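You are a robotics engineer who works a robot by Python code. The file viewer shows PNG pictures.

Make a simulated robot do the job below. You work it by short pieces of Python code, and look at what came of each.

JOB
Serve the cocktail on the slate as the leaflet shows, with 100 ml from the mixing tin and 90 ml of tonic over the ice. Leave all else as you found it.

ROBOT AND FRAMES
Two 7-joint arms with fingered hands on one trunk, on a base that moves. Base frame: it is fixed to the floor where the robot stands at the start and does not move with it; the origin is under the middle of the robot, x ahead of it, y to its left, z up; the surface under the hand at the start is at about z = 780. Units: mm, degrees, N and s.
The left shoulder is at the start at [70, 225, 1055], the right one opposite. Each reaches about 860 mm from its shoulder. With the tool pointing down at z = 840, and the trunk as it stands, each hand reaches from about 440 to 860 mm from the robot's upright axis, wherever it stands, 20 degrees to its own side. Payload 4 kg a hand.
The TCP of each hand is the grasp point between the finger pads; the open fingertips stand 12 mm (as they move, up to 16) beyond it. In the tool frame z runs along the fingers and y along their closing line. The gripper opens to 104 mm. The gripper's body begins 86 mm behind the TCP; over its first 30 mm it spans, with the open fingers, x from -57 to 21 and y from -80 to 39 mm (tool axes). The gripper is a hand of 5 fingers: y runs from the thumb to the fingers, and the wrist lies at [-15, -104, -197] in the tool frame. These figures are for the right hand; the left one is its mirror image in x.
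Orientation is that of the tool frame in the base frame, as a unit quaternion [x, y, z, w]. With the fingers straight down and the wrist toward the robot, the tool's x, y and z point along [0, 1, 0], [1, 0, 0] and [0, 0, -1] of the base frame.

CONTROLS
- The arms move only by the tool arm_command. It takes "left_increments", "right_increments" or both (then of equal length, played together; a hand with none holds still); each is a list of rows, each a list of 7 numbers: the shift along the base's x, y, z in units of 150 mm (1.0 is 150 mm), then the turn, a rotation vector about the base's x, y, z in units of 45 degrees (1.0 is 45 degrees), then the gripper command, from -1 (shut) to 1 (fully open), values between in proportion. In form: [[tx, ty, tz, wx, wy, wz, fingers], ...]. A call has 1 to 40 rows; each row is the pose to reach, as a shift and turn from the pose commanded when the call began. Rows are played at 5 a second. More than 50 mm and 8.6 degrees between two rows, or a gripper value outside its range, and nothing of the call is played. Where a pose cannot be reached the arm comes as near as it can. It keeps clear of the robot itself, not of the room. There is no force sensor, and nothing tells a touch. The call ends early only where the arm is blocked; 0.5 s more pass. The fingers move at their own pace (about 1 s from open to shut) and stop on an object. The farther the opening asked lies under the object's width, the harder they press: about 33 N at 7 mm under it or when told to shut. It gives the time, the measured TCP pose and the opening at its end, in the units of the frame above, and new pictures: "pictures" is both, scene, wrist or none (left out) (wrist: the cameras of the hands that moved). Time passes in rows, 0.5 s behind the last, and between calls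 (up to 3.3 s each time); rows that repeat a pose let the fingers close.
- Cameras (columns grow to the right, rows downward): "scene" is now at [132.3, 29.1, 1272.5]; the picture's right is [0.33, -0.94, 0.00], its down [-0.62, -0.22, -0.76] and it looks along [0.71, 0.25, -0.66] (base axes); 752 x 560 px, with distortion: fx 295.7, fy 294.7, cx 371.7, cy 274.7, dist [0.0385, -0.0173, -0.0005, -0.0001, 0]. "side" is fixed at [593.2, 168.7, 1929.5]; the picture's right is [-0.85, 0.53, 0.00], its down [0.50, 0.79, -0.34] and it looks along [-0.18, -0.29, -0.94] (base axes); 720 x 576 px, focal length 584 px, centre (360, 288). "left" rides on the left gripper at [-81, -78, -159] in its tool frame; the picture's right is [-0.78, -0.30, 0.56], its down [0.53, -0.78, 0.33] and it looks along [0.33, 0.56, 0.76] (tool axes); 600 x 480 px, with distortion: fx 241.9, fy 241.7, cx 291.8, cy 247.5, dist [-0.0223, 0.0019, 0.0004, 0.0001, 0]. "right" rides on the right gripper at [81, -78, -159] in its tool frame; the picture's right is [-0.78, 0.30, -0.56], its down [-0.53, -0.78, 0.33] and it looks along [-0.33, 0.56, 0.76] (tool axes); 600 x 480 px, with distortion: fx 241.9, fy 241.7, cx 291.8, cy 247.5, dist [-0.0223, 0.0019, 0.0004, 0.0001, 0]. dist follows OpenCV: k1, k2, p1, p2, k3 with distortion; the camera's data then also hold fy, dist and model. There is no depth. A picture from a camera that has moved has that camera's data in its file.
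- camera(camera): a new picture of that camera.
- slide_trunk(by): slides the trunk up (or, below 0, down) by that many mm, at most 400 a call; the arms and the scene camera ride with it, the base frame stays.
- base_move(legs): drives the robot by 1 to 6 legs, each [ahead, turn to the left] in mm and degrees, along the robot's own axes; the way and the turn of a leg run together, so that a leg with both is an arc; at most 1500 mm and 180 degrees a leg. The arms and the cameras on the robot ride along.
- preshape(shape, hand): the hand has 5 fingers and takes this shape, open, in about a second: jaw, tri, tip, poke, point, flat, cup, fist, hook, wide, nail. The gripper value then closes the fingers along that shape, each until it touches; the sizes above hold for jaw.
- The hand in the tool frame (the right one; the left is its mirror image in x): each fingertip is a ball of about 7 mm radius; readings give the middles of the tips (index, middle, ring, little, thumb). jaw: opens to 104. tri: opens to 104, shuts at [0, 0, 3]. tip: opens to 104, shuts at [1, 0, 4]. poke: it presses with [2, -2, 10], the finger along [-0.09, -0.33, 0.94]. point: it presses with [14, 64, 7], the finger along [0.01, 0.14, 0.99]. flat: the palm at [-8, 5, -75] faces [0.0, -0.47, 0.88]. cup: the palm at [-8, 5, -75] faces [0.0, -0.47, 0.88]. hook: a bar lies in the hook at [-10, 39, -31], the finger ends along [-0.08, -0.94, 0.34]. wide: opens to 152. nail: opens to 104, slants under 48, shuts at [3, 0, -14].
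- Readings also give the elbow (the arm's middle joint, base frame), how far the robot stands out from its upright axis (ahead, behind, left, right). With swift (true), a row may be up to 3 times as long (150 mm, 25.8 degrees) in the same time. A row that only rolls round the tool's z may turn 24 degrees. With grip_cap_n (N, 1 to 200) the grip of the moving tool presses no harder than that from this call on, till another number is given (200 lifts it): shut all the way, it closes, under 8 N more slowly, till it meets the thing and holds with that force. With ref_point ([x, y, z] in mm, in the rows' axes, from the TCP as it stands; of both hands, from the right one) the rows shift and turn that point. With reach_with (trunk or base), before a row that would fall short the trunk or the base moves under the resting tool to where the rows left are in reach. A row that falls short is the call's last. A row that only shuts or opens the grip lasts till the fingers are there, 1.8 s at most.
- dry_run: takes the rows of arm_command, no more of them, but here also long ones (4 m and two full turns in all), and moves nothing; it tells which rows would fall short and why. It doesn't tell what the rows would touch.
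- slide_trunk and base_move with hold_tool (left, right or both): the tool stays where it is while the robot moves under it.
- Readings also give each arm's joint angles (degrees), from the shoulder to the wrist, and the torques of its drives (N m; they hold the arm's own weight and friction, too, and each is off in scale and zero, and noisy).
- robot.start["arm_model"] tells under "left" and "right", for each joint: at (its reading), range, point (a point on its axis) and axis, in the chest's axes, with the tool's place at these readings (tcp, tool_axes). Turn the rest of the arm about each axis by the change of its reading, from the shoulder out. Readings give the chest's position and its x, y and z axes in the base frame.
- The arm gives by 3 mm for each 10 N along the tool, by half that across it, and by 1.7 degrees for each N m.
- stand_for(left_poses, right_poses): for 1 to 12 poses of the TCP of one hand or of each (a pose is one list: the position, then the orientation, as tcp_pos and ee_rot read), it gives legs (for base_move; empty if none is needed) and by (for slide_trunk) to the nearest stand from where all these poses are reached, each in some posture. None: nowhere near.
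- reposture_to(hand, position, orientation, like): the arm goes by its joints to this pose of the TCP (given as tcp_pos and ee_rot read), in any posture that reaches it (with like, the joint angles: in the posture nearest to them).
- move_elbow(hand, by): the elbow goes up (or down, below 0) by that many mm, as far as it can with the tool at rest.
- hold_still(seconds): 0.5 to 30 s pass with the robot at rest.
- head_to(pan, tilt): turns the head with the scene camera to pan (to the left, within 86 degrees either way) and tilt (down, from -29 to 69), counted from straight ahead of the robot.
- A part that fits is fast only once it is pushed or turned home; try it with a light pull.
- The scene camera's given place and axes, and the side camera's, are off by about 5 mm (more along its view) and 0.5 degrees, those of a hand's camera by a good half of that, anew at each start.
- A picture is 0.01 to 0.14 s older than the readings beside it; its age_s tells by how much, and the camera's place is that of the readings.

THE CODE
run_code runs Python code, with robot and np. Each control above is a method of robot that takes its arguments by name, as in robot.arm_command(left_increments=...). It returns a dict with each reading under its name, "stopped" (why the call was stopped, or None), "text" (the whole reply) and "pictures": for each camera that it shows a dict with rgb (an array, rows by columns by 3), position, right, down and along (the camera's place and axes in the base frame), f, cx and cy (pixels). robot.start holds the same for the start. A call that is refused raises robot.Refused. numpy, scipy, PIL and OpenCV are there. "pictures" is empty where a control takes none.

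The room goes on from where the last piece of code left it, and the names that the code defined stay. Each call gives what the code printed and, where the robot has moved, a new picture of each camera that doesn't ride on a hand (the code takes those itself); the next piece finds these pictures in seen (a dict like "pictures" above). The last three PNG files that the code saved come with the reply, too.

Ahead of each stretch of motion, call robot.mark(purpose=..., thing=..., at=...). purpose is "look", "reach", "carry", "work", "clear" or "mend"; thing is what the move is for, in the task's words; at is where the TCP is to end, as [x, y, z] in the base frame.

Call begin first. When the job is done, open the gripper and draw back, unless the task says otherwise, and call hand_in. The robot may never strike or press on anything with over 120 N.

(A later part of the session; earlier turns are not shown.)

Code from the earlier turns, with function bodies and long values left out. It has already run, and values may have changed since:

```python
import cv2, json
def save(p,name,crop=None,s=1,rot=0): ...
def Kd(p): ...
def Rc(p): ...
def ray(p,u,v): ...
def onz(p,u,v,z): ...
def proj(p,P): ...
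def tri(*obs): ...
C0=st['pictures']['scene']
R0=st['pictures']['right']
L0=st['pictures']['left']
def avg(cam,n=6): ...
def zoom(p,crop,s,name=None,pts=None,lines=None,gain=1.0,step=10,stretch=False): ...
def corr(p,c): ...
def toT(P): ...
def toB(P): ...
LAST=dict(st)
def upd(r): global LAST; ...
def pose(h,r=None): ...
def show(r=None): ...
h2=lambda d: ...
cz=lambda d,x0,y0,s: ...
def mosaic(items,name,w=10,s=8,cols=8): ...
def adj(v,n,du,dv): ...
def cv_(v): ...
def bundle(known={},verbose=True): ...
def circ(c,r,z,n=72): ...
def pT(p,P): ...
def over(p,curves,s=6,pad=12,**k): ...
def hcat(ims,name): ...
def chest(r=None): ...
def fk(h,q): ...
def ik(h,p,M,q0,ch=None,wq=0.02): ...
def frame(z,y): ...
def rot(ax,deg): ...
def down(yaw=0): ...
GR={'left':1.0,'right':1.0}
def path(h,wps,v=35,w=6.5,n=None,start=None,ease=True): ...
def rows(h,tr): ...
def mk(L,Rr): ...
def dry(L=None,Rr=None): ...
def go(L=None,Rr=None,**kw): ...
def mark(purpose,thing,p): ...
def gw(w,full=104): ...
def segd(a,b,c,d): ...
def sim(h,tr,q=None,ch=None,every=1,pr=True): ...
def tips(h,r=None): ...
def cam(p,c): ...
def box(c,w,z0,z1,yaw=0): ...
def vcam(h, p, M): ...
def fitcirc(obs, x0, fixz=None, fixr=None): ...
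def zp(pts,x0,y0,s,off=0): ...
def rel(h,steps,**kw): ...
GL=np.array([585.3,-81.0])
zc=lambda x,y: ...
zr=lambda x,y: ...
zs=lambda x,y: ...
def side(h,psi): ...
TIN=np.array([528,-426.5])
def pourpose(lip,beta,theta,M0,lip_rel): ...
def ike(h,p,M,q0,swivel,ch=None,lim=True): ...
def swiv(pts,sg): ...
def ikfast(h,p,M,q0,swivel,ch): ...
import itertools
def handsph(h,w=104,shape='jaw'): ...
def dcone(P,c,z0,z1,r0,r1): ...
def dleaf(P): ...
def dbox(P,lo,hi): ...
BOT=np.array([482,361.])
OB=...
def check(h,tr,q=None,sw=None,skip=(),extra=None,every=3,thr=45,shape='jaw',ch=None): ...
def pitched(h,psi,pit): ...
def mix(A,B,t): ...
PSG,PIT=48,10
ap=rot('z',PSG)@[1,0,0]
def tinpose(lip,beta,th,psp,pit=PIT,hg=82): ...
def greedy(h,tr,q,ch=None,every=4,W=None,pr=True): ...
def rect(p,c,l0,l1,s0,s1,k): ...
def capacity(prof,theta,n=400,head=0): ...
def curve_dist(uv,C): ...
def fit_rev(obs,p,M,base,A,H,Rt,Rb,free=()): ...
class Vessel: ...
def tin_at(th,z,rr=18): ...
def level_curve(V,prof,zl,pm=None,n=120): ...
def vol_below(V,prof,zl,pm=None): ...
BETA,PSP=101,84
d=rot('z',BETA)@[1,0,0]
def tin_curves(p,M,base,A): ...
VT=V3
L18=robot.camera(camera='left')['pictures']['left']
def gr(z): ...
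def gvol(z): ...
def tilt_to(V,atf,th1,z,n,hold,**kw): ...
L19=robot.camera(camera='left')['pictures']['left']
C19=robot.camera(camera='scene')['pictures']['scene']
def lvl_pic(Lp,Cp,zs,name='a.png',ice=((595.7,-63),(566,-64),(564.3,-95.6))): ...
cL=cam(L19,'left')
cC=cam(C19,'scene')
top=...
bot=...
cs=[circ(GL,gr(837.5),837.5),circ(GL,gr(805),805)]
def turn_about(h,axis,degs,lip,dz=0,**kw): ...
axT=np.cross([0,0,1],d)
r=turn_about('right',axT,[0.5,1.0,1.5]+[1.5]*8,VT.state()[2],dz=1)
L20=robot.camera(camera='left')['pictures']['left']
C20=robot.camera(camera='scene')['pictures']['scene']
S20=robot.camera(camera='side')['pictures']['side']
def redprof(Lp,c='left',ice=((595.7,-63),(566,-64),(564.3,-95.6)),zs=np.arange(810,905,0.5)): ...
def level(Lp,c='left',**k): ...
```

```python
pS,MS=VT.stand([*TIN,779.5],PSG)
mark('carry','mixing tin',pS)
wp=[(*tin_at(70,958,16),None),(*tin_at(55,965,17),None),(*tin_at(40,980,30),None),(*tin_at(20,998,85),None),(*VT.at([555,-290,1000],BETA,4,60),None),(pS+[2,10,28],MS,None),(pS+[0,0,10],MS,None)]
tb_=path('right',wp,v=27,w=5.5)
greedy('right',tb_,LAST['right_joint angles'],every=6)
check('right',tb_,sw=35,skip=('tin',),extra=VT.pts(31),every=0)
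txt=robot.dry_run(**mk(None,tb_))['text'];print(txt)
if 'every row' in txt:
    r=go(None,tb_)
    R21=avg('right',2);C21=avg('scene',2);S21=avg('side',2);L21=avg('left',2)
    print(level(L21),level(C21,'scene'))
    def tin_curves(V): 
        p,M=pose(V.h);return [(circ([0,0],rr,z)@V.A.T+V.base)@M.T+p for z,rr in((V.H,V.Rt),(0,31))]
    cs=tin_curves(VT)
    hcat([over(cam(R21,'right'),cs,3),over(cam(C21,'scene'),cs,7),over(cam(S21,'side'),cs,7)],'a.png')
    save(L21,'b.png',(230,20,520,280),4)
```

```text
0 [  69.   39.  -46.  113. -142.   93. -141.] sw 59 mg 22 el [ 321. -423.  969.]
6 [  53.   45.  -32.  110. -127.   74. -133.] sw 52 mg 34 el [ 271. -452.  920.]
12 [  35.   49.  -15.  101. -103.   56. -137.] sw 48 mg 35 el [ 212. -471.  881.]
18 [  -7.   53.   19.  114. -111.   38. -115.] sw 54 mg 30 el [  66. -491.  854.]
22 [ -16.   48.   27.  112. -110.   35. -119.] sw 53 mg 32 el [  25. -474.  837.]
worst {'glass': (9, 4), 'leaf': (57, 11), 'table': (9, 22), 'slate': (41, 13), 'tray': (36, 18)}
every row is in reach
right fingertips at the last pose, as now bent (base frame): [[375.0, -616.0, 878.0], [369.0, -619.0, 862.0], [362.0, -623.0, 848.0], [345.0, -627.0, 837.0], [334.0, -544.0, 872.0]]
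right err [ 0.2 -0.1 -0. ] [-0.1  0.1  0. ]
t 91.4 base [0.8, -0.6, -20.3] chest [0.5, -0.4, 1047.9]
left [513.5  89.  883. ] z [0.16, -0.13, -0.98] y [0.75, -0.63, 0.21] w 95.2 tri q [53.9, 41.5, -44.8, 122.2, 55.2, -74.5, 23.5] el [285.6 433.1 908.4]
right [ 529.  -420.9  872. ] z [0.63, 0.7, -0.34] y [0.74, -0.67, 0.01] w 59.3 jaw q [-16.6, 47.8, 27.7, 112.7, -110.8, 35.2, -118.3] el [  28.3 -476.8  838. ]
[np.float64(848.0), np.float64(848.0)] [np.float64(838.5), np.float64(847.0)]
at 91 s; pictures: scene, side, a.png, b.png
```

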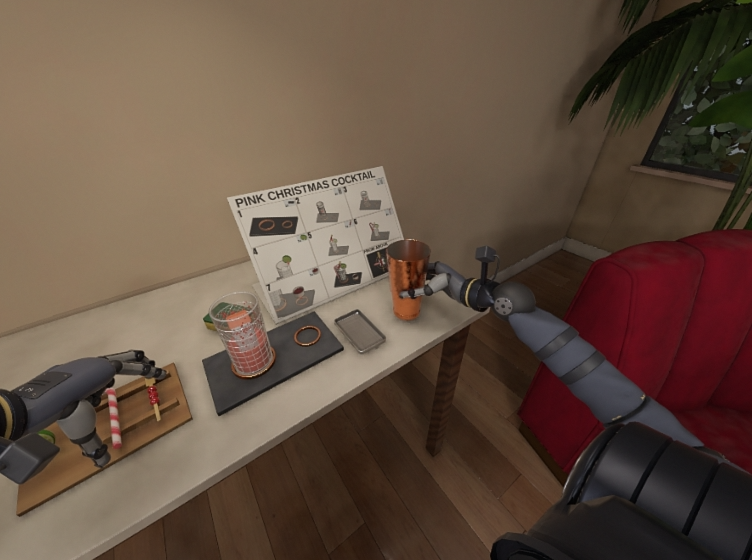

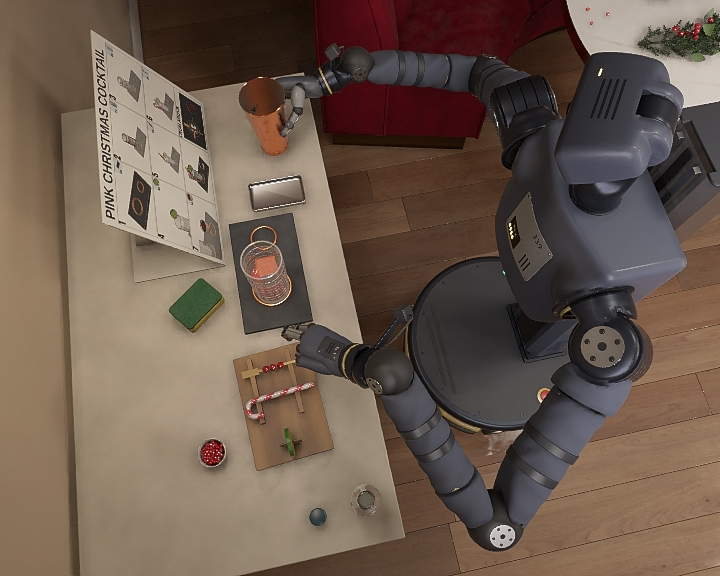

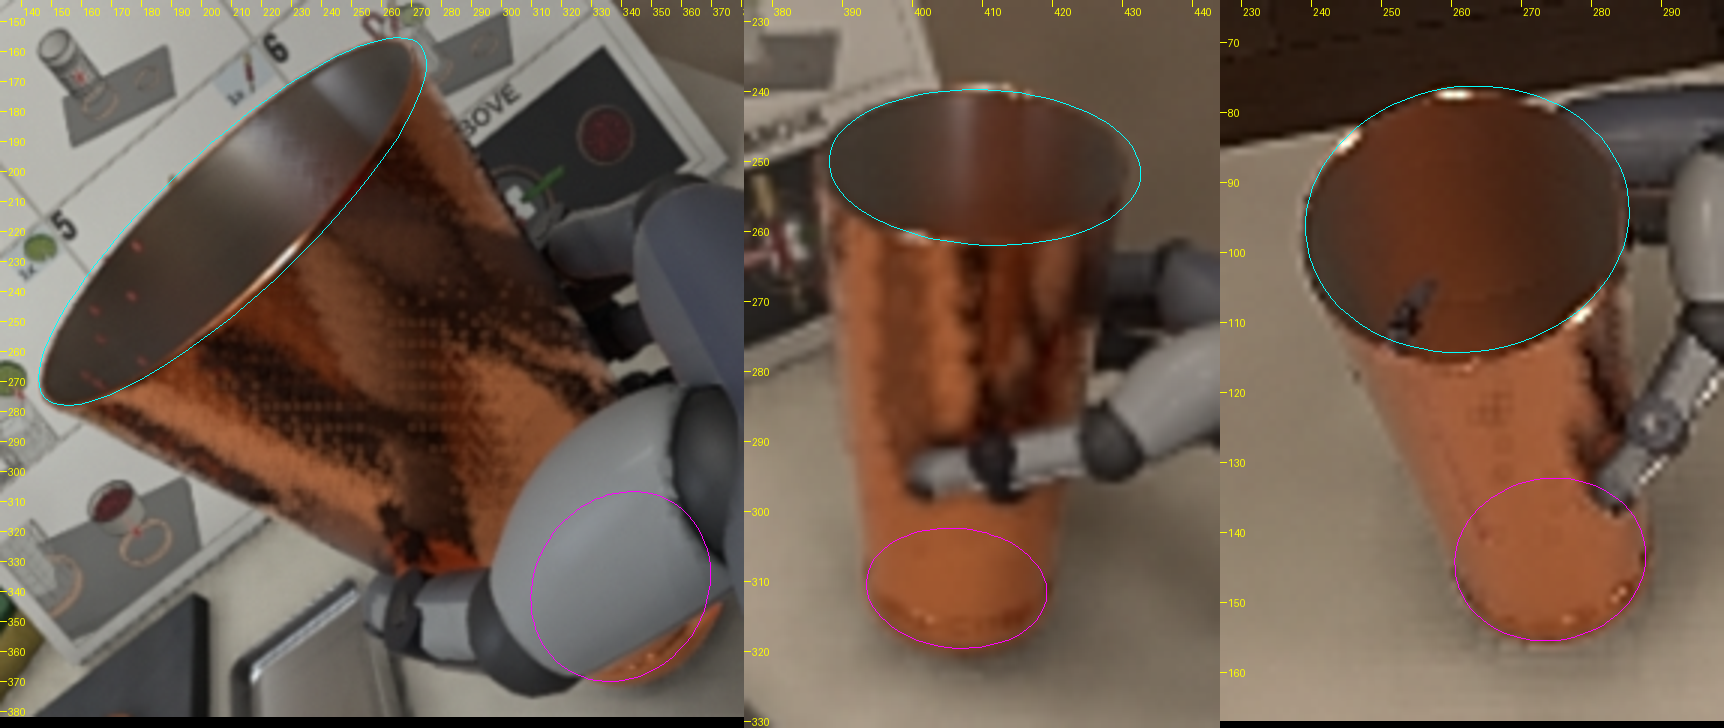

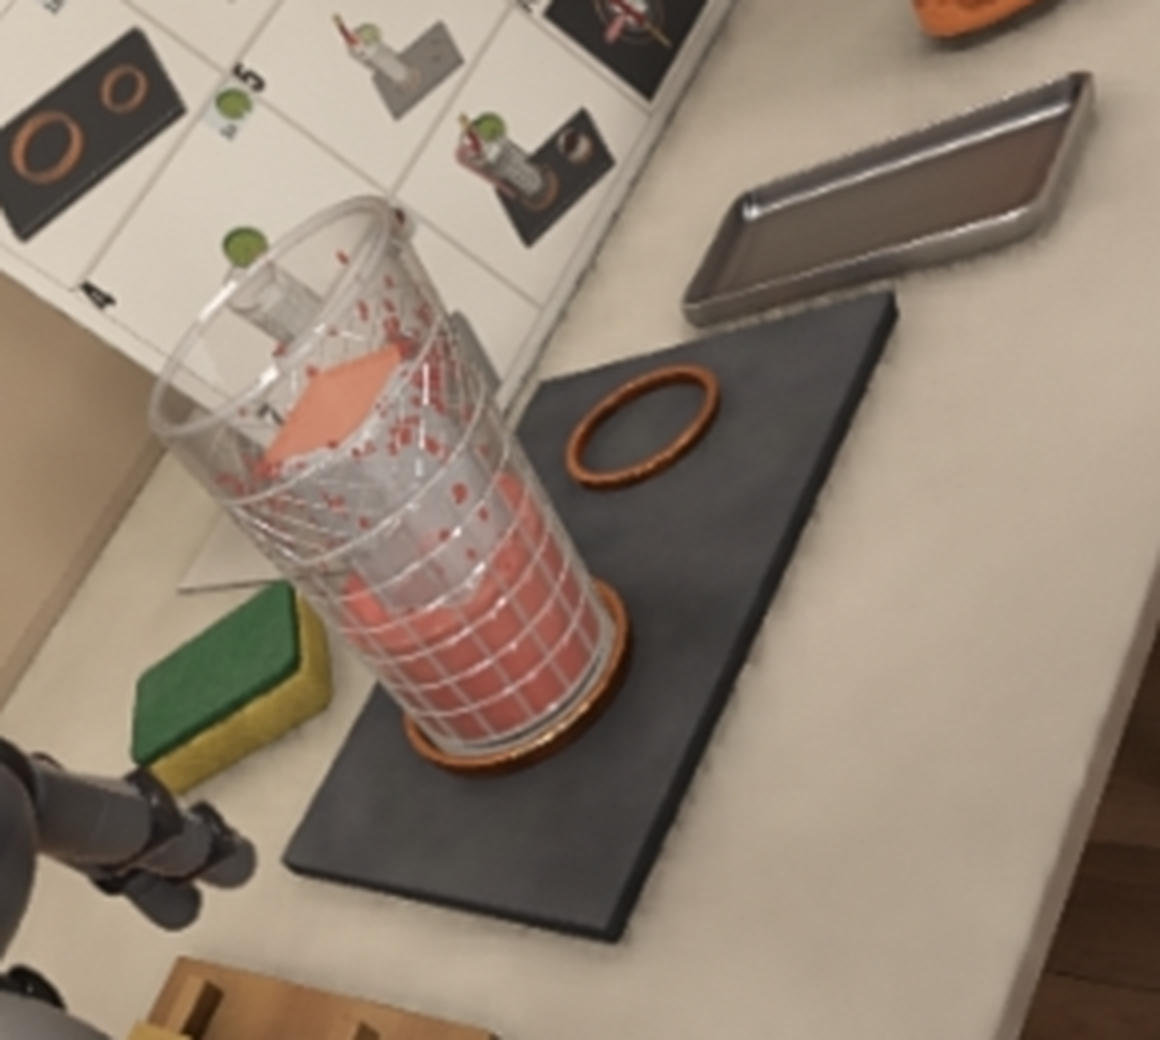

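```python
BOTP=[(0,27),(100,27),(125,21),(150,13),(179,13)]
def prof_sil(c,prof,ctr,z0):
    # left and right outline of a body of revolution
    o=toT(c['position'])[:2];v=np.array(ctr)-o;D=np.linalg.norm(v);v/=D;n=np.array([-v[1],v[0]]);out=[]
    for s_ in(1,-1):
        out.append(np.array([[*(np.array(ctr)+s_*n*r_*np.sqrt(1-(r_/D)**2)-v*r_*r_/D),z0+z] for z,r_ in prof]))
    return out
ims=[]
for v,s_ in(('L0',7),('C0',11),('C1',9)):
    c=cv_(v);cs=prof_sil(c,BOTP,BOT,779)+[circ(BOT,13,958),circ(BOT,27,779),circ(BOT,16,918)]
    ims.append(over(c,cs,s_,pad=6))
hcat(ims,'a.png')
hcat([zoom(L0,(450,70,530,215),7),zoom(C0,(362,228,402,320),11),zoom(R0,(0,60,95,250),5)],'b.png')
```

```text
at 91 s; pictures: b.png
```

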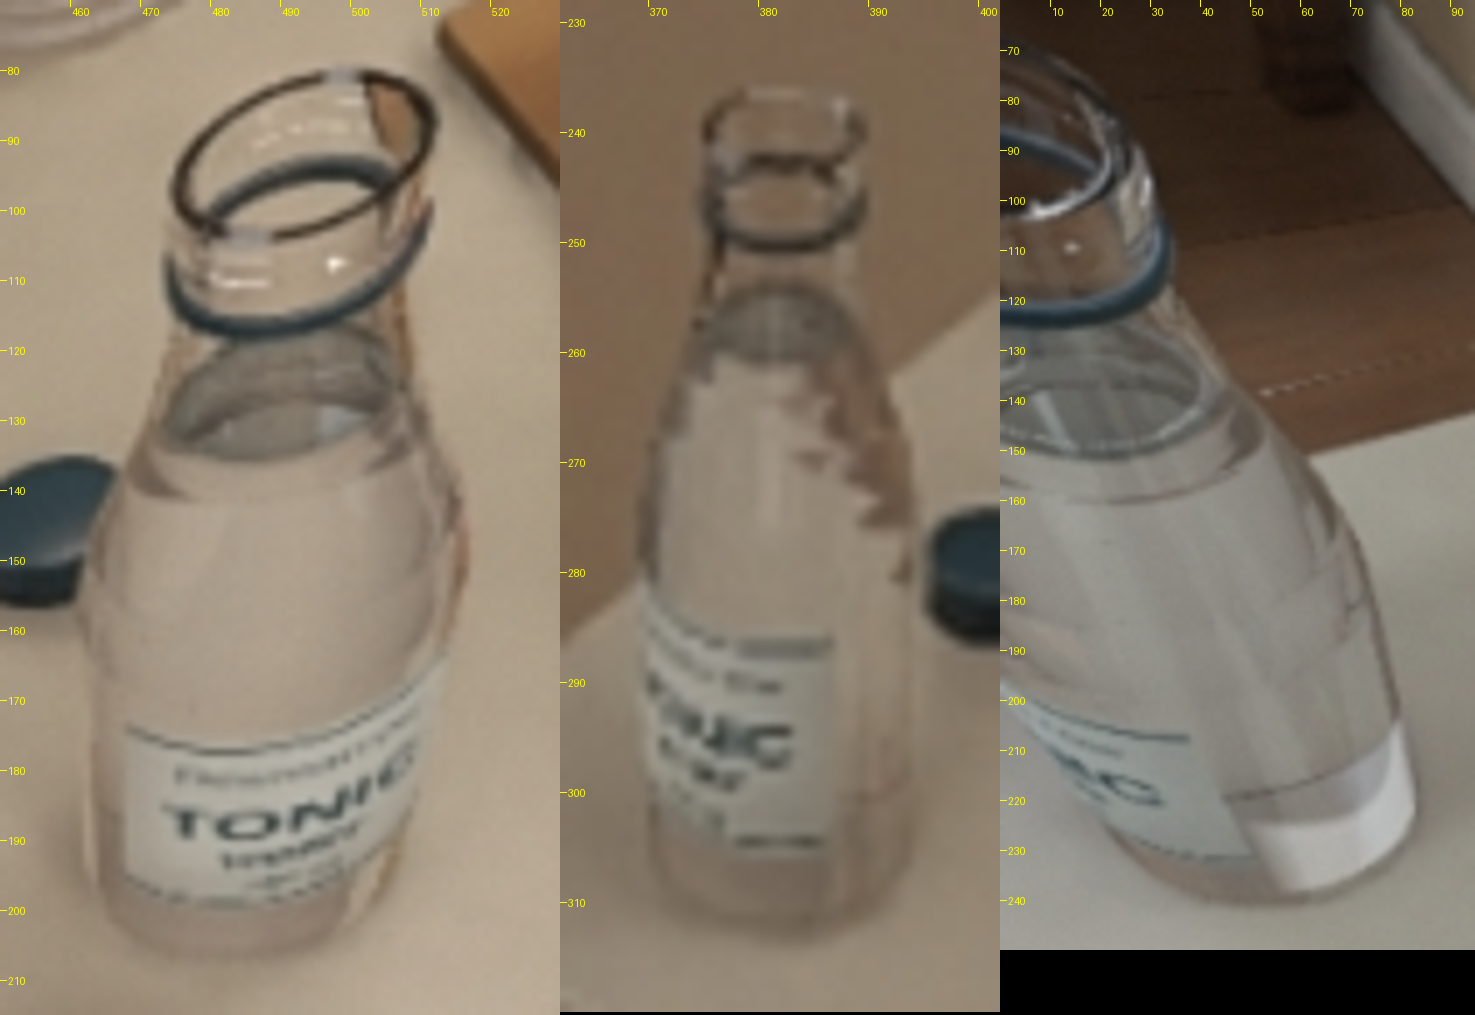

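```python
def sil_zr(c,uv,ctr):
    o,r_=ray(c,*uv);o=toT(o);r_=toT(r_);t=((np.array(ctr)-o[:2])@r_[:2])/(r_[:2]@r_[:2]);P=o+t*r_
    return round(P[2]-779,1),round(float(np.cross(np.r_[r_[:2]/np.linalg.norm(r_[:2]),0],np.r_[P[:2]-ctr,0])[2]),1)
cl0,cc0,cr0=cv_('L0'),cv_('C0'),cv_('R0')
print('L left',[sil_zr(cl0,q,BOT) for q in zp([(170,200),(166,300),(158,380),(128,460),(92,540),(78,610),(83,750),(85,870)],450,70,7)])
print('L right',[sil_zr(cl0,q,BOT) for q in zp([(437,120),(415,290),(418,380),(448,460),(468,550),(458,640),(425,770),(402,870)],450,70,7)])
print('C left',[sil_zr(cc0,q,BOT) for q in zp([(702,130),(705,260),(690,330),(660,420),(640,510),(640,620),(647,750),(650,860)],362,228,11,560)])
print('C right',[sil_zr(cc0,q,BOT) for q in zp([(866,130),(858,260),(868,330),(897,420),(917,510),(922,620),(920,750),(915,850)],362,228,11,560)])
print('R right',[sil_zr(cr0,q,BOT) for q in zp([(1160,200),(1180,300),(1230,375),(1310,460),(1365,545),(1400,700),(1415,790)],0,60,5,1000)])
print('level',fitcirc([(cl0,zp([(163,435),(250,460),(398,385),(330,325),(230,350)],450,70,7)),(cc0,zp([(705,325),(780,366),(855,325),(780,283)],362,228,11,560)),(cr0,zp([(1100,460),(1215,395),(1150,330)],0,60,5,1000))],[482,361,915,15]))
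print('mouth',fitcirc([(cl0,zp([(178,190),(250,236),(432,120),(350,74),(350,208),(260,105)],450,70,7)),(cc0,zp([(706,130),(780,163),(862,130),(780,93)],362,228,11,560))],[482,361,958,13]))
print('foot',fitcirc([(cl0,zp([(220,962),(110,920),(350,930)],450,70,7)),(cc0,zp([(790,944),(680,910),(890,900)],362,228,11,560)),(cr0,zp([(1290,906),(1400,850),(1150,865)],0,60,5,1000))],[482,361,780,25]))
```

```text
L left [(np.float64(177.1), 13.8), (np.float64(159.5), 14.0), (np.float64(144.2), 14.9), (np.float64(128.5), 18.5), (np.float64(111.5), 23.5), (np.float64(93.9), 25.8), (np.float64(49.8), 25.8), (np.float64(3.3), 26.3)]
L right [(np.float64(180.2), -12.9), (np.float64(152.6), -13.5), (np.float64(135.5), -15.5), (np.float64(118.6), -20.6), (np.float64(98.1), -25.3), (np.float64(75.2), -26.7), (np.float64(35.7), -26.6), (np.float64(-0.8), -26.9)]
C left [(np.float64(179.1), 13.6), (np.float64(151.7), 13.3), (np.float64(136.4), 16.2), (np.float64(116.0), 21.9), (np.float64(94.6), 26.1), (np.float64(66.7), 26.7), (np.float64(31.3), 26.2), (np.float64(-0.7), 26.2)]
C right [(np.float64(179.2), -14.2), (np.float64(151.9), -13.4), (np.float64(136.5), -15.5), (np.float64(116.2), -21.2), (np.float64(95.0), -25.6), (np.float64(67.3), -27.4), (np.float64(32.2), -28.2), (np.float64(3.3), -28.1)]
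R right [(np.float64(169.0), -15.2), (np.float64(152.1), -14.0), (np.float64(138.0), -16.6), (np.float64(120.0), -22.8), (np.float64(98.0), -27.1), (np.float64(42.9), -26.8), (np.float64(-0.7), -25.5)]
level (array([482.5, 361.5, 915.2,  12.8]), np.float64(1.0))
mouth (array([482.1, 361.2, 958. ,  12. ]), np.float64(0.93))
foot (array([482.6, 360.7, 778.4,  24.8]), np.float64(0.56))
at 91 s; pictures: none, as the robot has not moved
```

```python
BINP=[(6,23.5),(88,23.7),(98,23),(116,18.7),(136,13),(150,10.8),(179,10.7)]
zz=np.linspace(6,136,300);print('fill',np.trapezoid(np.pi*np.interp(zz,*zip(*BINP))**2,zz)/1000)
print([(t,round(capacity(BINP,t)),round(capacity(BINP,t,head=3))) for t in range(66,90,2)])
BOT=np.array([482.3,361.2]);OB['bottle']=lambda P:np.minimum(dcone(P,BOT,779,875,27,27),np.minimum(dcone(P,BOT,875,930,27,14),dcone(P,BOT,930,958,14,14)))
ch=chest();qL=np.array(LAST['left_joint angles']);pl,Ml=pose('left')
for psg,pit in((-35,12),(-45,12),(-25,15)):
    Mb=pitched('left',psg,pit);apb=rot('z',psg)@[1,0,0];pb=np.array([*BOT,853.])+apb*1
    VB=Vessel('left',Mb.T@(np.array([*BOT,779])-pb),Mb.T,179,13,Mb,psg)
    tl=path('left',[([455,215,925],mix(Ml,Mb,.45),1),([400,360,925],mix(Ml,Mb,.9),1),(pb-apb*62+[0,0,30],Mb,1),(pb,Mb,1)],v=34)
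    print('psg',psg,len(tl));q,mm=greedy('left',tl,qL,every=4);check('left',tl,sw=30,every=0)
    for psp,be in((-37,-90),(-25,-90)):
        db=rot('z',be)@[1,0,0]
        bat=lambda th,z,rr=14:VB.at(np.r_[GL-db[:2]*rr,z],be,th,psp)
        t2=path('left',[(pb+[0,-3,40],Mb,-1),(*VB.at([490,170,1025],be,6,psp),-1),(*bat(30,1010,75),-1),(*bat(55,968,18),-1),(*bat(70,958),-1),(*bat(88,953),-1)],start=tl[-1][:2],v=27,w=5)
        print('  pour',psp,len(t2));greedy('left',t2,q,every=7);check('left',t2,q=q,sw=35,every=0,skip=('bottle',))
```

```text
fill 201.2340816065511
[(66, 208, 212), (68, 206, 211), (70, 202, 208), (72, 197, 205), (74, 191, 200), (76, 182, 193), (78, 169, 183), (80, 151, 168), (82, 130, 149), (84, 108, 127), (86, 85, 104), (88, 63, 81)]
psg -35 22
0 [ 53.  42. -44. 123.  55. -74.  25.] sw 58 mg 21 el [281. 437. 908.]
4 [ 36.  58. -28. 134.  55. -61.  43.] sw 62 mg 10 el [193. 500. 911.]
8 [-12.  69.  14. 142.  48. -41.  67.] sw 71 mg 2 el [ 66. 535. 935.]
12 [-36.  44.  40. 146.  54. -39.  65.] sw 58 mg -2 el [-50. 463. 854.]
16 [-38.  29.  48. 143.  57. -37.  73.] sw 51 mg 1 el [-95. 396. 819.]
20 [-21.  20.  28. 131.  38. -37.  76.] sw 33 mg 13 el [-22. 347. 755.]
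21 [-20.  19.  27. 131.  36. -37.  76.] sw 31 mg 13 el [-17. 343. 752.]
worst {'bottle': (-1, 11), 'table': (26, 21)}
  pour -37 28
0 [-19.  20.  28. 131.  36. -38.  77.] sw 31 mg 13 el [-15. 344. 752.]
7 [ -5.   6.   4. 147.   3. -61.  82.] sw 8 mg -3 el [ 61. 263. 720.]
14 [ 15.  -9. -24. 123. -35. -63.  74.] sw -2 mg 14 el [170. 164. 739.]
21 [ 22.  -6. -36. 118. -47. -70.  54.] sw 9 mg 17 el [208. 181. 751.]
27 [ 31.  -3. -41. 117. -46. -77.  33.] sw 18 mg 20 el [251. 194. 773.]
worst {'table': (31, 0)}
  pour -25 28
0 [-19.  20.  28. 131.  36. -38.  77.] sw 31 mg 13 el [-15. 344. 752.]
7 [ -6.  -6.  -2. 147. -16. -59.  82.] sw -7 mg -3 el [ 55. 188. 720.]
14 [  7. -23. -23. 118. -59. -50.  80.] sw -19 mg 0 el [124.  89. 751.]
21 [ 10. -16. -31. 113. -70. -49.  62.] sw -9 mg 7 el [143. 121. 743.]
27 [ 16. -11. -34. 115. -65. -51.  37.] sw 0 mg 12 el [177. 148. 745.]
worst {'glass': (57, 19), 'table': (31, 0)}
psg -45 21
0 [ 53.  42. -44. 123.  55. -74.  25.] sw 58 mg 21 el [281. 437. 908.]
4 [ 36.  60. -26. 133.  59. -59.  42.] sw 63 mg 11 el [186. 505. 916.]
8 [-19.  68.  22. 140.  61. -38.  58.] sw 71 mg 4 el [ 50. 534. 933.]
12 [-38.  43.  45. 141.  74. -38.  51.] sw 58 mg 3 el [-61. 460. 857.]
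16 [-37.  34.  46. 130.  80. -34.  55.] sw 55 mg 14 el [-79. 423. 830.]
20 [-23.  30.  28. 125.  58. -32.  65.] sw 44 mg 19 el [-24. 400. 784.]
worst {'bottle': (-5, 11), 'table': (26, 20)}
  pour -37 28
0 [-23.  30.  29. 126.  58. -33.  66.] sw 44 mg 18 el [-22. 400. 784.]
7 [ -5.   9.   5. 146.   6. -61.  83.] sw 10 mg -2 el [ 61. 277. 722.]
14 [ 15.  -8. -25. 123. -35. -64.  75.] sw -1 mg 15 el [173. 169. 739.]
21 [ 23.  -5. -37. 118. -47. -71.  55.] sw 10 mg 18 el [211. 185. 752.]
27 [ 31.  -2. -42. 117. -46. -77.  34.] sw 19 mg 21 el [254. 198. 775.]
worst {'table': (31, 0)}
  pour -25 29
0 [-23.  30.  29. 126.  58. -33.  66.] sw 44 mg 18 el [-22. 400. 784.]
7 [ -6.  -1.   2. 147.  -9. -60.  83.] sw -1 mg -3 el [ 56. 219. 718.]
14 [  6. -21. -23. 121. -56. -51.  81.] sw -18 mg 2 el [120.  97. 747.]
21 [ 10. -16. -31. 113. -71. -50.  67.] sw -9 mg 7 el [142. 121. 742.]
28 [ 17. -11. -35. 115. -64. -52.  38.] sw 1 mg 12 el [180. 153. 745.]
worst {'glass': (57, 20), 'table': (31, 0)}
psg -25 23
0 [ 53.  42. -44. 123.  55. -74.  25.] sw 58 mg 21 el [281. 437. 908.]
4 [ 38.  56. -30. 135.  51. -64.  45.] sw 61 mg 9 el [201. 494. 907.]
8 [ -2.  70.   3. 145.  38. -48.  74.] sw 71 mg -1 el [ 87. 534. 933.]
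12 [-31.  46.  33. 150.  37. -46.  76.] sw 57 mg -6 el [-28. 470. 849.]
16 [-36.  28.  43. 151.  37. -46.  83.] sw 48 mg -7 el [-84. 391. 808.]
20 [-21.  15.  28. 138.  19. -45.  87.] sw 27 mg 6 el [-25. 318. 746.]
22 [-17.  13.  23. 136.  14. -45.  87.] sw 22 mg 8 el [ -3. 304. 736.]
worst {'bottle': (4, 13), 'table': (27, 22)}
  pour -37 28
0 [-16.  13.  24. 136.  14. -47.  87.] sw 22 mg 8 el [ -0. 306. 736.]
7 [ -3.  10.   1. 147.  -1. -67.  87.] sw 11 mg -3 el [ 74. 282. 722.]
14 [ 19.  -4. -28. 123. -35. -71.  78.] sw 6 mg 19 el [194. 191. 743.]
21 [ 27.  -2. -42. 116. -46. -78.  58.] sw 17 mg 21 el [235. 202. 762.]
27 [ 36.   1. -47. 116. -46. -83.  38.] sw 26 mg 24 el [274. 213. 788.]
worst {'glass': (59, 19), 'table': (33, 0)}
  pour -25 28
0 [-16.  13.  24. 136.  14. -47.  87.] sw 22 mg 8 el [ -0. 306. 736.]
7 [ -4.  -2.  -6. 147. -22. -66.  87.] sw -2 mg -3 el [ 70. 214. 718.]
14 [ 12. -15. -28. 118. -58. -62.  84.] sw -7 mg 8 el [156. 130. 743.]
21 [ 17.  -9. -38. 112. -68. -62.  66.] sw 3 mg 14 el [180. 159. 743.]
27 [ 23.  -5. -41. 114. -65. -62.  43.] sw 12 mg 18 el [211. 183. 752.]
worst {'glass': (56, 19), 'table': (33, 0)}
at 91 s; pictures: none, as the robot has not moved
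```

```python
p,M=pose('right')
mark('carry','mixing tin',p+[0,0,-8.5])
t1=[(p+[0,0,-3.5],M,-1),(p+[0,0,-7],M,-1),(p+[0,0,-8.7],M,-1),(p+[0,0,-8.7],M,-1)]
r=go(None,t1);print(r['right_joint torques'])
p,M=pose('right')
MparkR=rot([.64,-.77,0],12)@down(40)
GR['right']=1
t2=[(p,M,1)]+path('right',[(p-ap*45+[0,0,8],M,1),(p-ap*85+[0,0,40],M,1),([440,-435,990],mix(M,MparkR,.35),1),([480,-300,990],mix(M,MparkR,.8),1),([500,-255,930],MparkR,1)],v=36)
greedy('right',t2,LAST['right_joint angles']);check('right',t2,sw=50,every=0)
txt=robot.dry_run(**mk(None,t2))['text'];print(txt)
C22=avg('scene',2);S22=avg('side',2)
cs=[circ(TIN,46,951),circ(TIN,31,779)]
hcat([over(cam(C22,'scene'),cs,7),over(cam(S22,'side'),cs,7)],'a.png')
```

```text
right err [-0.3 -1.2  2.6] [-0.2 -0.1 -0. ]
t 92.3 base [0.8, -0.6, -20.3] chest [0.1, -0.1, 1048.0]
left [513.1  89.1 883.2] z [0.16, -0.13, -0.98] y [0.75, -0.63, 0.21] w 95.2 tri q [53.9, 41.5, -44.8, 122.2, 55.1, -74.5, 23.5] el [285.6 433.1 908.4]
right [ 528.7 -422.1  865.9] z [0.63, 0.7, -0.34] y [0.74, -0.67, 0.02] w 59.3 jaw q [-16.9, 47.2, 27.1, 112.1, -110.4, 33.9, -119.8] el [  26.1 -472.7  836.7]
[5.3, 10.16, 4.7, 5.83, 0.13, -0.75, -0.34]
0 [ -17.   47.   27.  112. -110.   34. -120.] sw 54 mg 32 el [  24. -474.  835.]
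4 [ -28.   48.   47.  111.  -90.   42. -134.] sw 54 mg 33 el [ -17. -480.  856.]
8 [ -28.   57.   58.  114.  -80.   57. -151.] sw 52 mg 21 el [   1. -510.  895.]
12 [ -25.   68.   52.  117.  -77.   58. -164.] sw 59 mg 8 el [  35. -537.  943.]
16 [ -25.   92.   40.  119.  -73.   47. -173.] sw 83 mg -1 el [  94. -555. 1063.]
20 [ -35.  108.   37.  119.  -75.   35. -182.] sw 102 mg -10 el [ 147. -536. 1131.]
worst {'tin': (9, 1), 'table': (44, 0)}
right hand would fall short: row 19, 20, 21 (row 19: joint 7 at its end (1 is at the shoulder); short by 22.0 mm and 5.0 degrees; another posture of the arm reaches the last pose; with reach_with the robot looks for a place from which the rows are in reach)
right fingertips at the last pose, as now bent (base frame): [[420.0, -392.0, 934.0], [426.0, -407.0, 935.0], [431.0, -423.0, 938.0], [429.0, -441.0, 948.0], [346.0, -423.0, 918.0]]
at 92 s; pictures: scene, side, a.png
```

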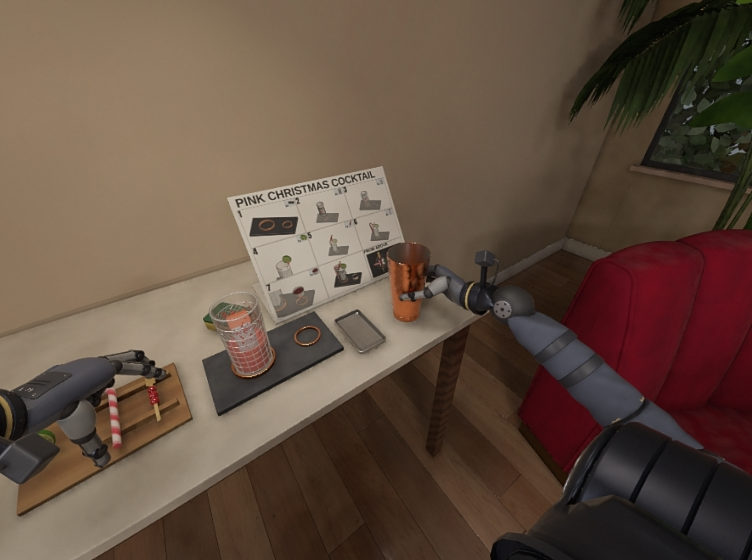

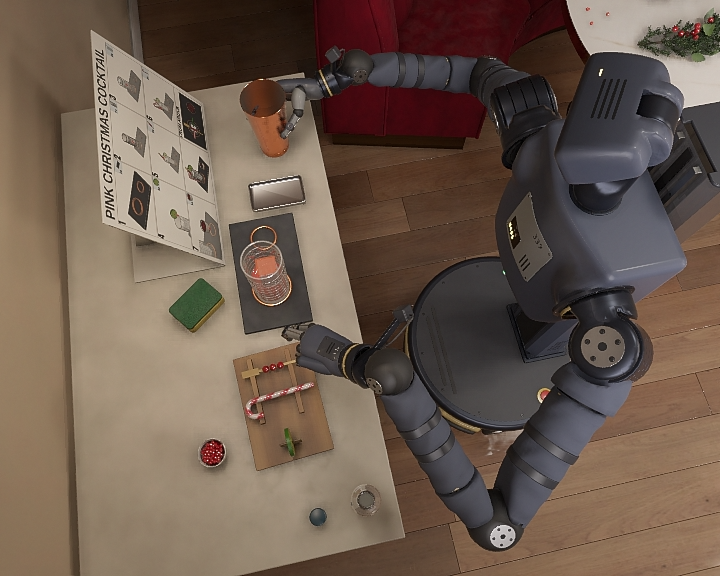

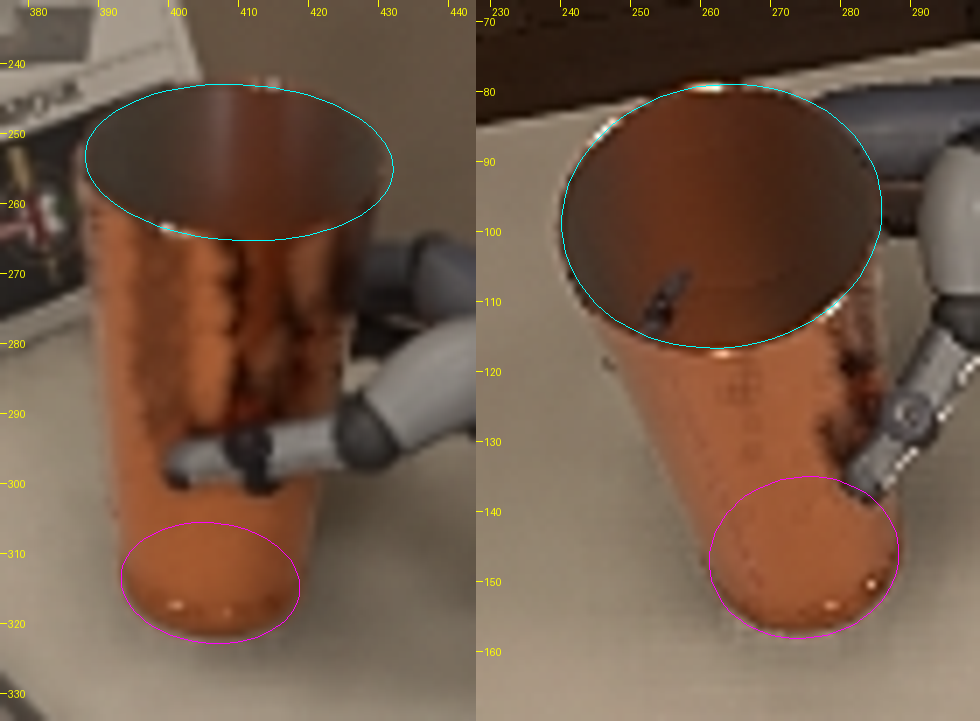

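```python
p,M=pose('right');ch=chest();qR=np.array(LAST['right_joint angles'])
t2=[(p,M,1)]+path('right',[(p-ap*45+[0,0,4],M,1),(p-ap*85+[0,0,12],M,1)],v=30)
q1,mm=greedy('right',t2,qR,pr=False);print(q1.round(0),mm)
for up in(100,150):
    ch2=(ch[0]+[0,0,up],ch[1]);s0=(t2[-1][0]+[0,0,up],M)
    t3=path('right',[([440,-435,995],mix(M,MparkR,.3),1),([480,-300,980],mix(M,MparkR,.75),1),([500,-255,920],MparkR,1)],v=36,start=s0)
    print('up',up);greedy('right',t3,q1,ch=ch2);check('right',t3,q=q1,sw=50,every=0,ch=ch2)
    for psg,pit in((-45,12),(-55,15)):
        Mb=pitched('left',psg,pit);apb=rot('z',psg)@[1,0,0];pb=np.array([*BOT,853.])+apb*1
        VB=Vessel('left',Mb.T@(np.array([*BOT,779])-pb),Mb.T,179,13,Mb,psg)
        pl,Ml=pose('left')
        tl=path('left',[([480,230,1020],mix(Ml,Mb,.45),1),(np.r_[BOT-apb[:2]*45,1005],mix(Ml,Mb,.9),1),(pb-apb*40+[0,0,55],Mb,1),(pb,Mb,1)],v=34,start=(pl+[0,0,up],Ml))
        print(' psg',psg,len(tl));q,mm=greedy('left',tl,LAST['left_joint angles'],every=5,ch=ch2);check('left',tl,sw=40,every=0,ch=ch2)
        psp,be=-40,-90;db=rot('z',be)@[1,0,0]
        bat=lambda th,z,rr=14:VB.at(np.r_[GL-db[:2]*rr,z],be,th,psp)
        tp=path('left',[(pb+[0,-3,45],Mb,-1),(*VB.at([545,215,1062],be,6,psp),-1),(*bat(30,1020,75),-1),(*bat(55,970,18),-1),(*bat(70,958),-1),(*bat(88,953),-1)],start=tl[-1][:2],v=27,w=5)
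        print('  pour',psp,len(tp));print(greedy('left',tp,q,every=7,ch=ch2)[1]);check('left',tp,q=q,sw=35,every=0,skip=('bottle',),ch=ch2,extra=VB.pts(27))
```

```text
[ -28.   46.   44.  109.  -89.   40. -138.] 32.017591887908154
up 100
0 [ -28.   46.   45.  109.  -89.   40. -140.] sw 55 mg 32 el [ -22. -471.  947.]
4 [ -30.   47.   49.  113.  -82.   50. -160.] sw 54 mg 12 el [ -24. -478.  957.]
8 [ -26.   56.   41.  119.  -84.   51. -170.] sw 60 mg 2 el [   6. -507.  987.]
12 [ -13.   78.   15.  122.  -88.   39. -173.] sw 80 mg -1 el [  75. -550. 1084.]
16 [  24.   67.  -22.  119. -104.   53. -183.] sw 71 mg -11 el [ 142. -526. 1031.]
17 [  24.   66.  -23.  119. -105.   54. -184.] sw 70 mg -12 el [ 145. -524. 1027.]
worst {'tin': (32, 5)}
 psg -45 22
0 [ 53.  42. -44. 123.  55. -74.  24.] sw 58 mg 21 el [ 281.  437. 1008.]
5 [ 29.  64. -21. 132.  62. -52.  43.] sw 66 mg 12 el [ 159.  519. 1027.]
10 [-29.  61.  33. 131.  75. -33.  46.] sw 67 mg 13 el [  12.  519. 1008.]
15 [-36.  43.  42. 126.  80. -30.  53.] sw 59 mg 18 el [-54. 458. 949.]
20 [-28.  32.  18. 113.  78. -15.  40.] sw 53 mg 31 el [-42. 403. 893.]
21 [-27.  31.  17. 112.  78. -14.  40.] sw 52 mg 32 el [-39. 401. 890.]
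worst {'bottle': (24, 20), 'table': (26, 21)}
  pour -40 29
0 [-27.  31.  18. 113.  75. -16.  42.] sw 51 mg 31 el [-39. 398. 888.]
7 [ -5.   6.  13. 130.  22. -47.  67.] sw 9 mg 14 el [ 63. 266. 820.]
14 [  1. -19. -11. 119. -24. -41.  60.] sw -20 mg 4 el [ 93. 116. 837.]
21 [  1. -22. -21. 111. -53. -39.  49.] sw -22 mg 1 el [ 94.  95. 845.]
28 [  7. -18. -28. 112. -59. -48.  28.] sw -13 mg 5 el [127. 114. 842.]
0.1598643036341869
worst {'glass': (5, 22), 'table': (4, 0), 'lime': (28, 9)}
 psg -55 21
0 [ 53.  43. -44. 123.  56. -74.  24.] sw 58 mg 21 el [ 281.  438. 1008.]
5 [ 29.  66. -21. 130.  68. -52.  40.] sw 66 mg 14 el [ 156.  523. 1034.]
10 [-26.  60.  35. 125.  91. -40.  32.] sw 64 mg 19 el [  16.  515. 1000.]
15 [-31.  43.  38. 117.  96. -36.  35.] sw 57 mg 27 el [-35. 459. 940.]
20 [-23.  32.  21. 108.  94. -29.  21.] sw 50 mg 36 el [-20. 406. 886.]
worst {'bottle': (24, 19), 'table': (27, 20)}
  pour -40 29
0 [-23.  33.  22. 108.  93. -29.  23.] sw 51 mg 36 el [-21. 409. 889.]
7 [ -4.  12.  11. 130.  20. -50.  72.] sw 15 mg 14 el [ 66. 298. 826.]
14 [  3. -13. -15. 120. -29. -48.  67.] sw -13 mg 10 el [107. 145. 830.]
21 [  5. -15. -27. 110. -56. -49.  57.] sw -12 mg 8 el [117. 131. 835.]
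28 [ 12. -12. -33. 110. -61. -57.  34.] sw -4 mg 11 el [152. 145. 838.]
6.818525737936781
worst {'glass': (5, 22), 'table': (4, 0), 'lime': (28, 9)}
up 150
0 [ -28.   45.   44.  109.  -89.   40. -140.] sw 55 mg 32 el [ -22. -470.  996.]
4 [ -29.   43.   45.  111.  -81.   48. -167.] sw 54 mg 5 el [ -29. -461.  989.]
8 [ -25.   50.   35.  116.  -86.   49. -178.] sw 58 mg -6 el [  -2. -487. 1009.]
12 [  -9.   65.   10.  120.  -97.   45. -178.] sw 69 mg -6 el [  69. -525. 1060.]
16 [  14.   60.  -17.  117. -109.   53. -189.] sw 66 mg -17 el [ 130. -509. 1038.]
17 [  15.   60.  -18.  116. -110.   53. -189.] sw 66 mg -17 el [ 132. -507. 1036.]
worst {'tin': (31, 6)}
 psg -45 22
0 [ 53.  43. -44. 123.  55. -74.  24.] sw 58 mg 21 el [ 280.  438. 1057.]
5 [ 23.  65. -23. 131.  57. -46.  43.] sw 69 mg 13 el [ 145.  520. 1069.]
10 [-43.  69.  30. 128.  67. -15.  52.] sw 83 mg 16 el [   7.  536. 1105.]
15 [-55.  57.  37. 122. 105.  -3.  32.] sw 85 mg 11 el [ -60.  508. 1087.]
20 [-26.  29.  15. 105. 104. -14.   9.] sw 52 mg 39 el [-37. 387. 931.]
21 [-25.  28.  14. 104. 104. -14.   8.] sw 51 mg 40 el [-33. 384. 927.]
worst {'bottle': (24, 20), 'table': (26, 21)}
  pour -40 29
0 [-25.  29.  14. 105. 103. -12.  10.] sw 53 mg 39 el [-35. 391. 932.]
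7 [  1.  60. -31. 124. 149.  42. -17.] sw 75 mg 15 el [  90.  505. 1024.]
14 [ 24.  28. -54. 114. 144.  65. -52.] sw 44 mg 20 el [202. 366. 930.]
21 [ 33.  19. -66. 105. 137.  78. -80.] sw 45 mg 27 el [248. 315. 935.]
28 [  41.   18.  -72.  107.  139.   87. -107.] sw 52 mg 25 el [285. 309. 962.]
12.884938601688617
worst {'glass': (5, 22), 'table': (4, 0), 'lime': (28, 9)}
 psg -55 21
0 [ 53.  43. -44. 123.  55. -74.  24.] sw 58 mg 21 el [ 280.  438. 1057.]
5 [ 23.  66. -23. 129.  63. -45.  39.] sw 70 mg 15 el [ 142.  524. 1078.]
10 [-38.  65.  31. 122.  98. -24.  22.] sw 78 mg 22 el [   4.  528. 1085.]
15 [-36.  47.  31. 112. 111. -25.  18.] sw 68 mg 30 el [ -44.  474. 1013.]
20 [-22.  33.  15. 100. 111. -25.   3.] sw 55 mg 44 el [-17. 410. 938.]
worst {'bottle': (24, 19), 'table': (27, 20)}
  pour -40 29
0 [-23.  34.  15. 101. 110. -24.   4.] sw 56 mg 43 el [-18. 414. 941.]
7 [  5.  64. -35. 125. 153.  43. -19.] sw 78 mg 11 el [ 100.  515. 1043.]
14 [ 27.  28. -56. 114. 147.  70. -54.] sw 46 mg 17 el [214. 367. 937.]
21 [ 36.  18. -69. 105. 139.  83. -80.] sw 48 mg 25 el [261. 311. 943.]
28 [  44.   17.  -75.  106.  140.   91. -107.] sw 55 mg 24 el [297. 303. 971.]
8.910412443863208
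worst {'glass': (5, 22), 'table': (4, 0), 'lime': (28, 9)}
at 92 s; pictures: none, as the robot has not moved
```

```python
def plan_bottle(up,psg,pit,psp,be,va,q=None,start=None):
    ch2=(ch[0]+[0,0,up],ch[1])
    Mb=pitched('left',psg,pit);apb=rot('z',psg)@[1,0,0];pb=np.array([*BOT,853.])+apb*1
    VB=Vessel('left',Mb.T@(np.array([*BOT,779])-pb),Mb.T,179,13,Mb,psg);pl,Ml=pose('left')
    tl=path('left',[([480,230,1010],mix(Ml,Mb,.45),1),(np.r_[BOT-apb[:2]*45,1005],mix(Ml,Mb,.9),1),(pb-apb*40+[0,0,55],Mb,1),(pb,Mb,1)],v=34,start=start or (pl+[0,0,up],Ml))
    q,m1=greedy('left',tl,LAST['left_joint angles'],pr=False,ch=ch2)
    db=rot('z',be)@[1,0,0];bat=lambda th,z,rr=14:VB.at(np.r_[GL-db[:2]*rr,z],be,th,psp)
    tp=path('left',[(pb+[5,-3,45],Mb,-1),(*VB.at([va,225,1062],be,6,psg),-1),(*bat(30,1020,75),-1),(*bat(55,970,18),-1),(*bat(70,958),-1),(*bat(88,953),-1)],start=tl[-1][:2],v=27,w=5)
    q2,m2=greedy('left',tp,q,pr=False,ch=ch2)
    return round(m1),round(m2),q2.round(0),round(swiv(fk('left',q2)[2],1))
for up,psg,psp,be in itertools.product((0,60,100),(-55,-65),(-45,-55),(-95,)):
    print(up,psg,psp,be,plan_bottle(up,psg,15,psp,be,570))
for yaw in(10,20,30):
    for up in(0,60,100):
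        ch2=(ch[0]+[0,0,up],ch[1]);Mk=down(yaw)
        t3=path('right',[([440,-435,995],mix(M,Mk,.35),1),([480,-300,985],mix(M,Mk,.8),1),([505,-255,915],Mk,1)],v=36,start=(t2[-1][0]+[0,0,up],M))
        q,mm=greedy('right',t3,q1,ch=ch2,pr=False);print(yaw,up,q.round(0),round(mm),pT(vcam('right',np.array([505,-255,915.]),Mk),[[*GL,955],[*GL,885],[*GL,800]]).round().tolist())
```

```text
0 -55 -45 -95 (15, 16, array([ 46.,  10., -53., 116., -31., -88.,  45.]), 41)
0 -55 -55 -95 (15, 17, array([ 55.,  11., -54., 115., -16., -98.,  45.]), 47)
0 -65 -45 -95 (18, 18, array([ 49.,  12., -56., 116., -29., -90.,  48.]), 45)
0 -65 -55 -95 (18, 17, array([ 58.,  13., -57., 115., -13., -98.,  48.]), 51)
60 -55 -45 -95 (14, 19, array([ 29.,   4., -45., 114., -43., -74.,  41.]), 24)
60 -55 -55 -95 (14, 20, array([ 40.,   8., -49., 114., -28., -87.,  40.]), 34)
60 -65 -45 -95 (17, 20, array([ 33.,   8., -49., 114., -41., -77.,  45.]), 30)
60 -65 -55 -95 (17, 22, array([ 43.,  11., -53., 114., -25., -90.,  44.]), 39)
100 -55 -45 -95 (14, 17, array([ 19.,  -1., -39., 111., -50., -62.,  39.]), 12)
100 -55 -55 -95 (14, 23, array([ 30.,   4., -45., 112., -35., -79.,  38.]), 24)
100 -65 -45 -95 (-84, -210, array([ 106.,    6., -134.,  111.,  374.,  -99., -232.]), 130)
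100 -65 -55 -95 (-84, -222, array([ 113.,    5., -135.,  112.,  386.,  -87., -233.]), 135)
10 0 [ -47.  116.   52.  122. -102.   56. -129.] 19 [[189.0, 37.0], [171.0, 113.0], [158.0, 167.0]]
10 60 [ -50.  118.   43.  123. -113.   48. -121.] 16 [[189.0, 37.0], [171.0, 113.0], [158.0, 167.0]]
10 100 [ -52.  121.   37.  123. -122.   42. -112.] 14 [[189.0, 37.0], [171.0, 113.0], [158.0, 167.0]]
20 0 [ -45.  115.   49.  120.  -95.   51. -144.] 21 [[231.0, 49.0], [206.0, 116.0], [187.0, 166.0]]
20 60 [ -48.  117.   40.  121. -105.   41. -137.] 18 [[231.0, 49.0], [206.0, 116.0], [187.0, 166.0]]
20 100 [ -50.  120.   34.  120. -114.   35. -129.] 16 [[231.0, 49.0], [206.0, 116.0], [187.0, 166.0]]
30 0 [ -43.  115.   46.  117.  -85.   46. -161.] 11 [[268.0, 65.0], [237.0, 123.0], [212.0, 169.0]]
30 60 [ -46.  118.   37.  118.  -93.   35. -156.] 14 [[268.0, 65.0], [237.0, 123.0], [212.0, 169.0]]
30 100 [ -48.  122.   30.  118. -101.   27. -149.] 10 [[268.0, 65.0], [237.0, 123.0], [212.0, 169.0]]
at 92 s; pictures: none, as the robot has not moved
```

```python
Mk=down(20);pk=np.array([505,-255,915.])
for nm,w_ in dict(over=[(p-ap*40+[0,0,15],M,1),(p-ap*50+[0,0,90],M,1),([505,-415,1025],M,1),([540,-300,1010],mix(M,Mk,.2),1),([525,-260,950],mix(M,Mk,.7),1),(pk,Mk,1)],
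                  front=[(p-ap*45+[0,0,4],M,1),(p-ap*100+[0,0,10],M,1),([405,-430,890],M,1),([420,-320,890],mix(M,Mk,.15),1),([490,-265,900],mix(M,Mk,.55),1),(pk,Mk,1)]).items():
    t3=path('right',w_,v=36);print(nm,len(t3));print(greedy('right',t3,qR)[1]);check('right',t3,sw=45,every=0)
```

```text
over 23
0 [ -18.   48.   29.  112. -108.   34. -121.] sw 54 mg 32 el [  19. -475.  838.]
4 [ -23.   55.   46.  116. -100.   45. -116.] sw 54 mg 28 el [  14. -505.  881.]
8 [ -17.   75.   34.  125. -114.   42.  -90.] sw 69 mg 19 el [  65. -547.  973.]
12 [ -18.  101.   22.  123. -110.   30.  -93.] sw 97 mg 21 el [ 110. -547. 1112.]
16 [ -22.  115.   21.  120.  -94.   28. -121.] sw 111 mg 24 el [ 143. -520. 1178.]
20 [ -27.  126.   24.  119.  -87.   33. -141.] sw 121 mg 21 el [ 176. -489. 1217.]
22 [ -28.  128.   24.  120.  -87.   34. -144.] sw 122 mg 19 el [ 182. -482. 1224.]
18.769503261205728
worst {'tin': (9, 0), 'table': (45, 0)}
front 23
0 [ -18.   48.   29.  112. -108.   34. -121.] sw 54 mg 32 el [  19. -475.  838.]
4 [ -34.   41.   51.  114.  -87.   43. -140.] sw 54 mg 30 el [ -52. -453.  842.]
8 [ -38.   38.   45.  138. -112.   42. -120.] sw 56 mg 6 el [ -72. -441.  842.]
12 [ -20.   63.   24.  136. -122.   49. -113.] sw 66 mg 8 el [  38. -522.  906.]
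16 [  27.   72.  -17.  127. -113.   60. -129.] sw 71 mg 17 el [ 135. -538.  963.]
20 [  51.   60.  -30.  121. -112.   84. -150.] sw 61 mg 22 el [ 216. -506.  952.]
22 [  54.   58.  -33.  120. -112.   88. -154.] sw 60 mg 18 el [ 229. -500.  954.]
3.6149126282027453
worst {'tin': (9, 0), 'table': (44, 0)}
at 92 s; pictures: none, as the robot has not moved
```

```python
best=None
for a_,z_,yw,f1 in itertools.product((405,415),(860,885),(0,15),(0,.15)):
    My=rot('z',yw)@M
    w_=[(p-ap*45+[0,0,4],M,1),(p-ap*98+[0,0,6],M,1),([a_,-435,z_],mix(M,My,.6),1),([a_+20,-320,z_],mix(My,Mk,f1),1),([500,-265,890],mix(My,Mk,.5),1),(pk,Mk,1)]
    t3=path('right',w_,v=36);q=qR;mx=0;mm=99
    for t_ in t3:
        q,m_=greedy('right',[t_],q,pr=False);mx=max(mx,q[1]);mm=min(mm,m_)
    print(a_,z_,yw,f1,len(t3),round(mx),round(mm),q.round(0));check('right',t3,sw=45,every=0)
```

```text
405 860 0 0 25 64 5 [  52.   56.  -29.  120. -114.   91. -155.]
worst {'tin': (9, 0), 'table': (38, 6), 'tray': (43, 10)}
405 860 0 0.15 23 67 6 [  53.   57.  -30.  120. -113.   90. -154.]
worst {'tin': (9, 0), 'table': (39, 5), 'tray': (50, 10)}
405 860 15 0 24 70 14 [  53.   57.  -31.  120. -113.   89. -154.]
worst {'tin': (9, 0), 'table': (38, 6), 'tray': (40, 9)}
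405 860 15 0.15 22 73 15 [  54.   58.  -32.  120. -113.   89. -154.]
worst {'tin': (9, 0), 'table': (39, 5), 'tray': (44, 9)}
405 885 0 0 25 68 3 [  53.   57.  -30.  120. -113.   90. -154.]
worst {'tin': (9, 0), 'table': (44, 0)}
405 885 0 0.15 23 72 5 [  54.   58.  -32.  120. -113.   89. -154.]
worst {'tin': (9, 0), 'table': (44, 0)}
405 885 15 0 24 75 12 [  54.   58.  -32.  120. -113.   88. -154.]
worst {'tin': (9, 0), 'table': (44, 0)}
405 885 15 0.15 22 78 13 [  54.   58.  -33.  120. -112.   88. -154.]
worst {'tin': (9, 0), 'table': (44, 0)}
415 860 0 0 25 64 6 [  52.   56.  -29.  120. -114.   91. -155.]
worst {'tin': (9, 0), 'table': (38, 6), 'tray': (44, 10)}
415 860 0 0.15 23 67 8 [  53.   57.  -30.  120. -113.   90. -154.]
worst {'tin': (9, 0), 'table': (39, 5), 'tray': (49, 9)}
415 860 15 0 23 70 15 [  53.   57.  -31.  120. -113.   89. -154.]
worst {'tin': (8, 7), 'table': (38, 5), 'tray': (39, 9)}
415 860 15 0.15 22 73 16 [  54.   58.  -32.  120. -113.   89. -154.]
worst {'tin': (6, 7), 'table': (39, 5), 'tray': (44, 9)}
415 885 0 0 25 68 4 [  53.   57.  -30.  120. -113.   90. -154.]
worst {'tin': (9, 0), 'table': (44, 0)}
415 885 0 0.15 23 72 6 [  54.   58.  -32.  120. -113.   89. -154.]
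worst {'tin': (9, 0), 'table': (44, 0)}
415 885 15 0 23 75 14 [  54.   58.  -32.  120. -113.   88. -154.]
worst {'tin': (6, 7), 'table': (44, 0)}
415 885 15 0.15 22 77 15 [  54.   58.  -33.  120. -112.   88. -154.]
worst {'tin': (4, 7), 'table': (44, 0)}
at 92 s; pictures: none, as the robot has not moved
```

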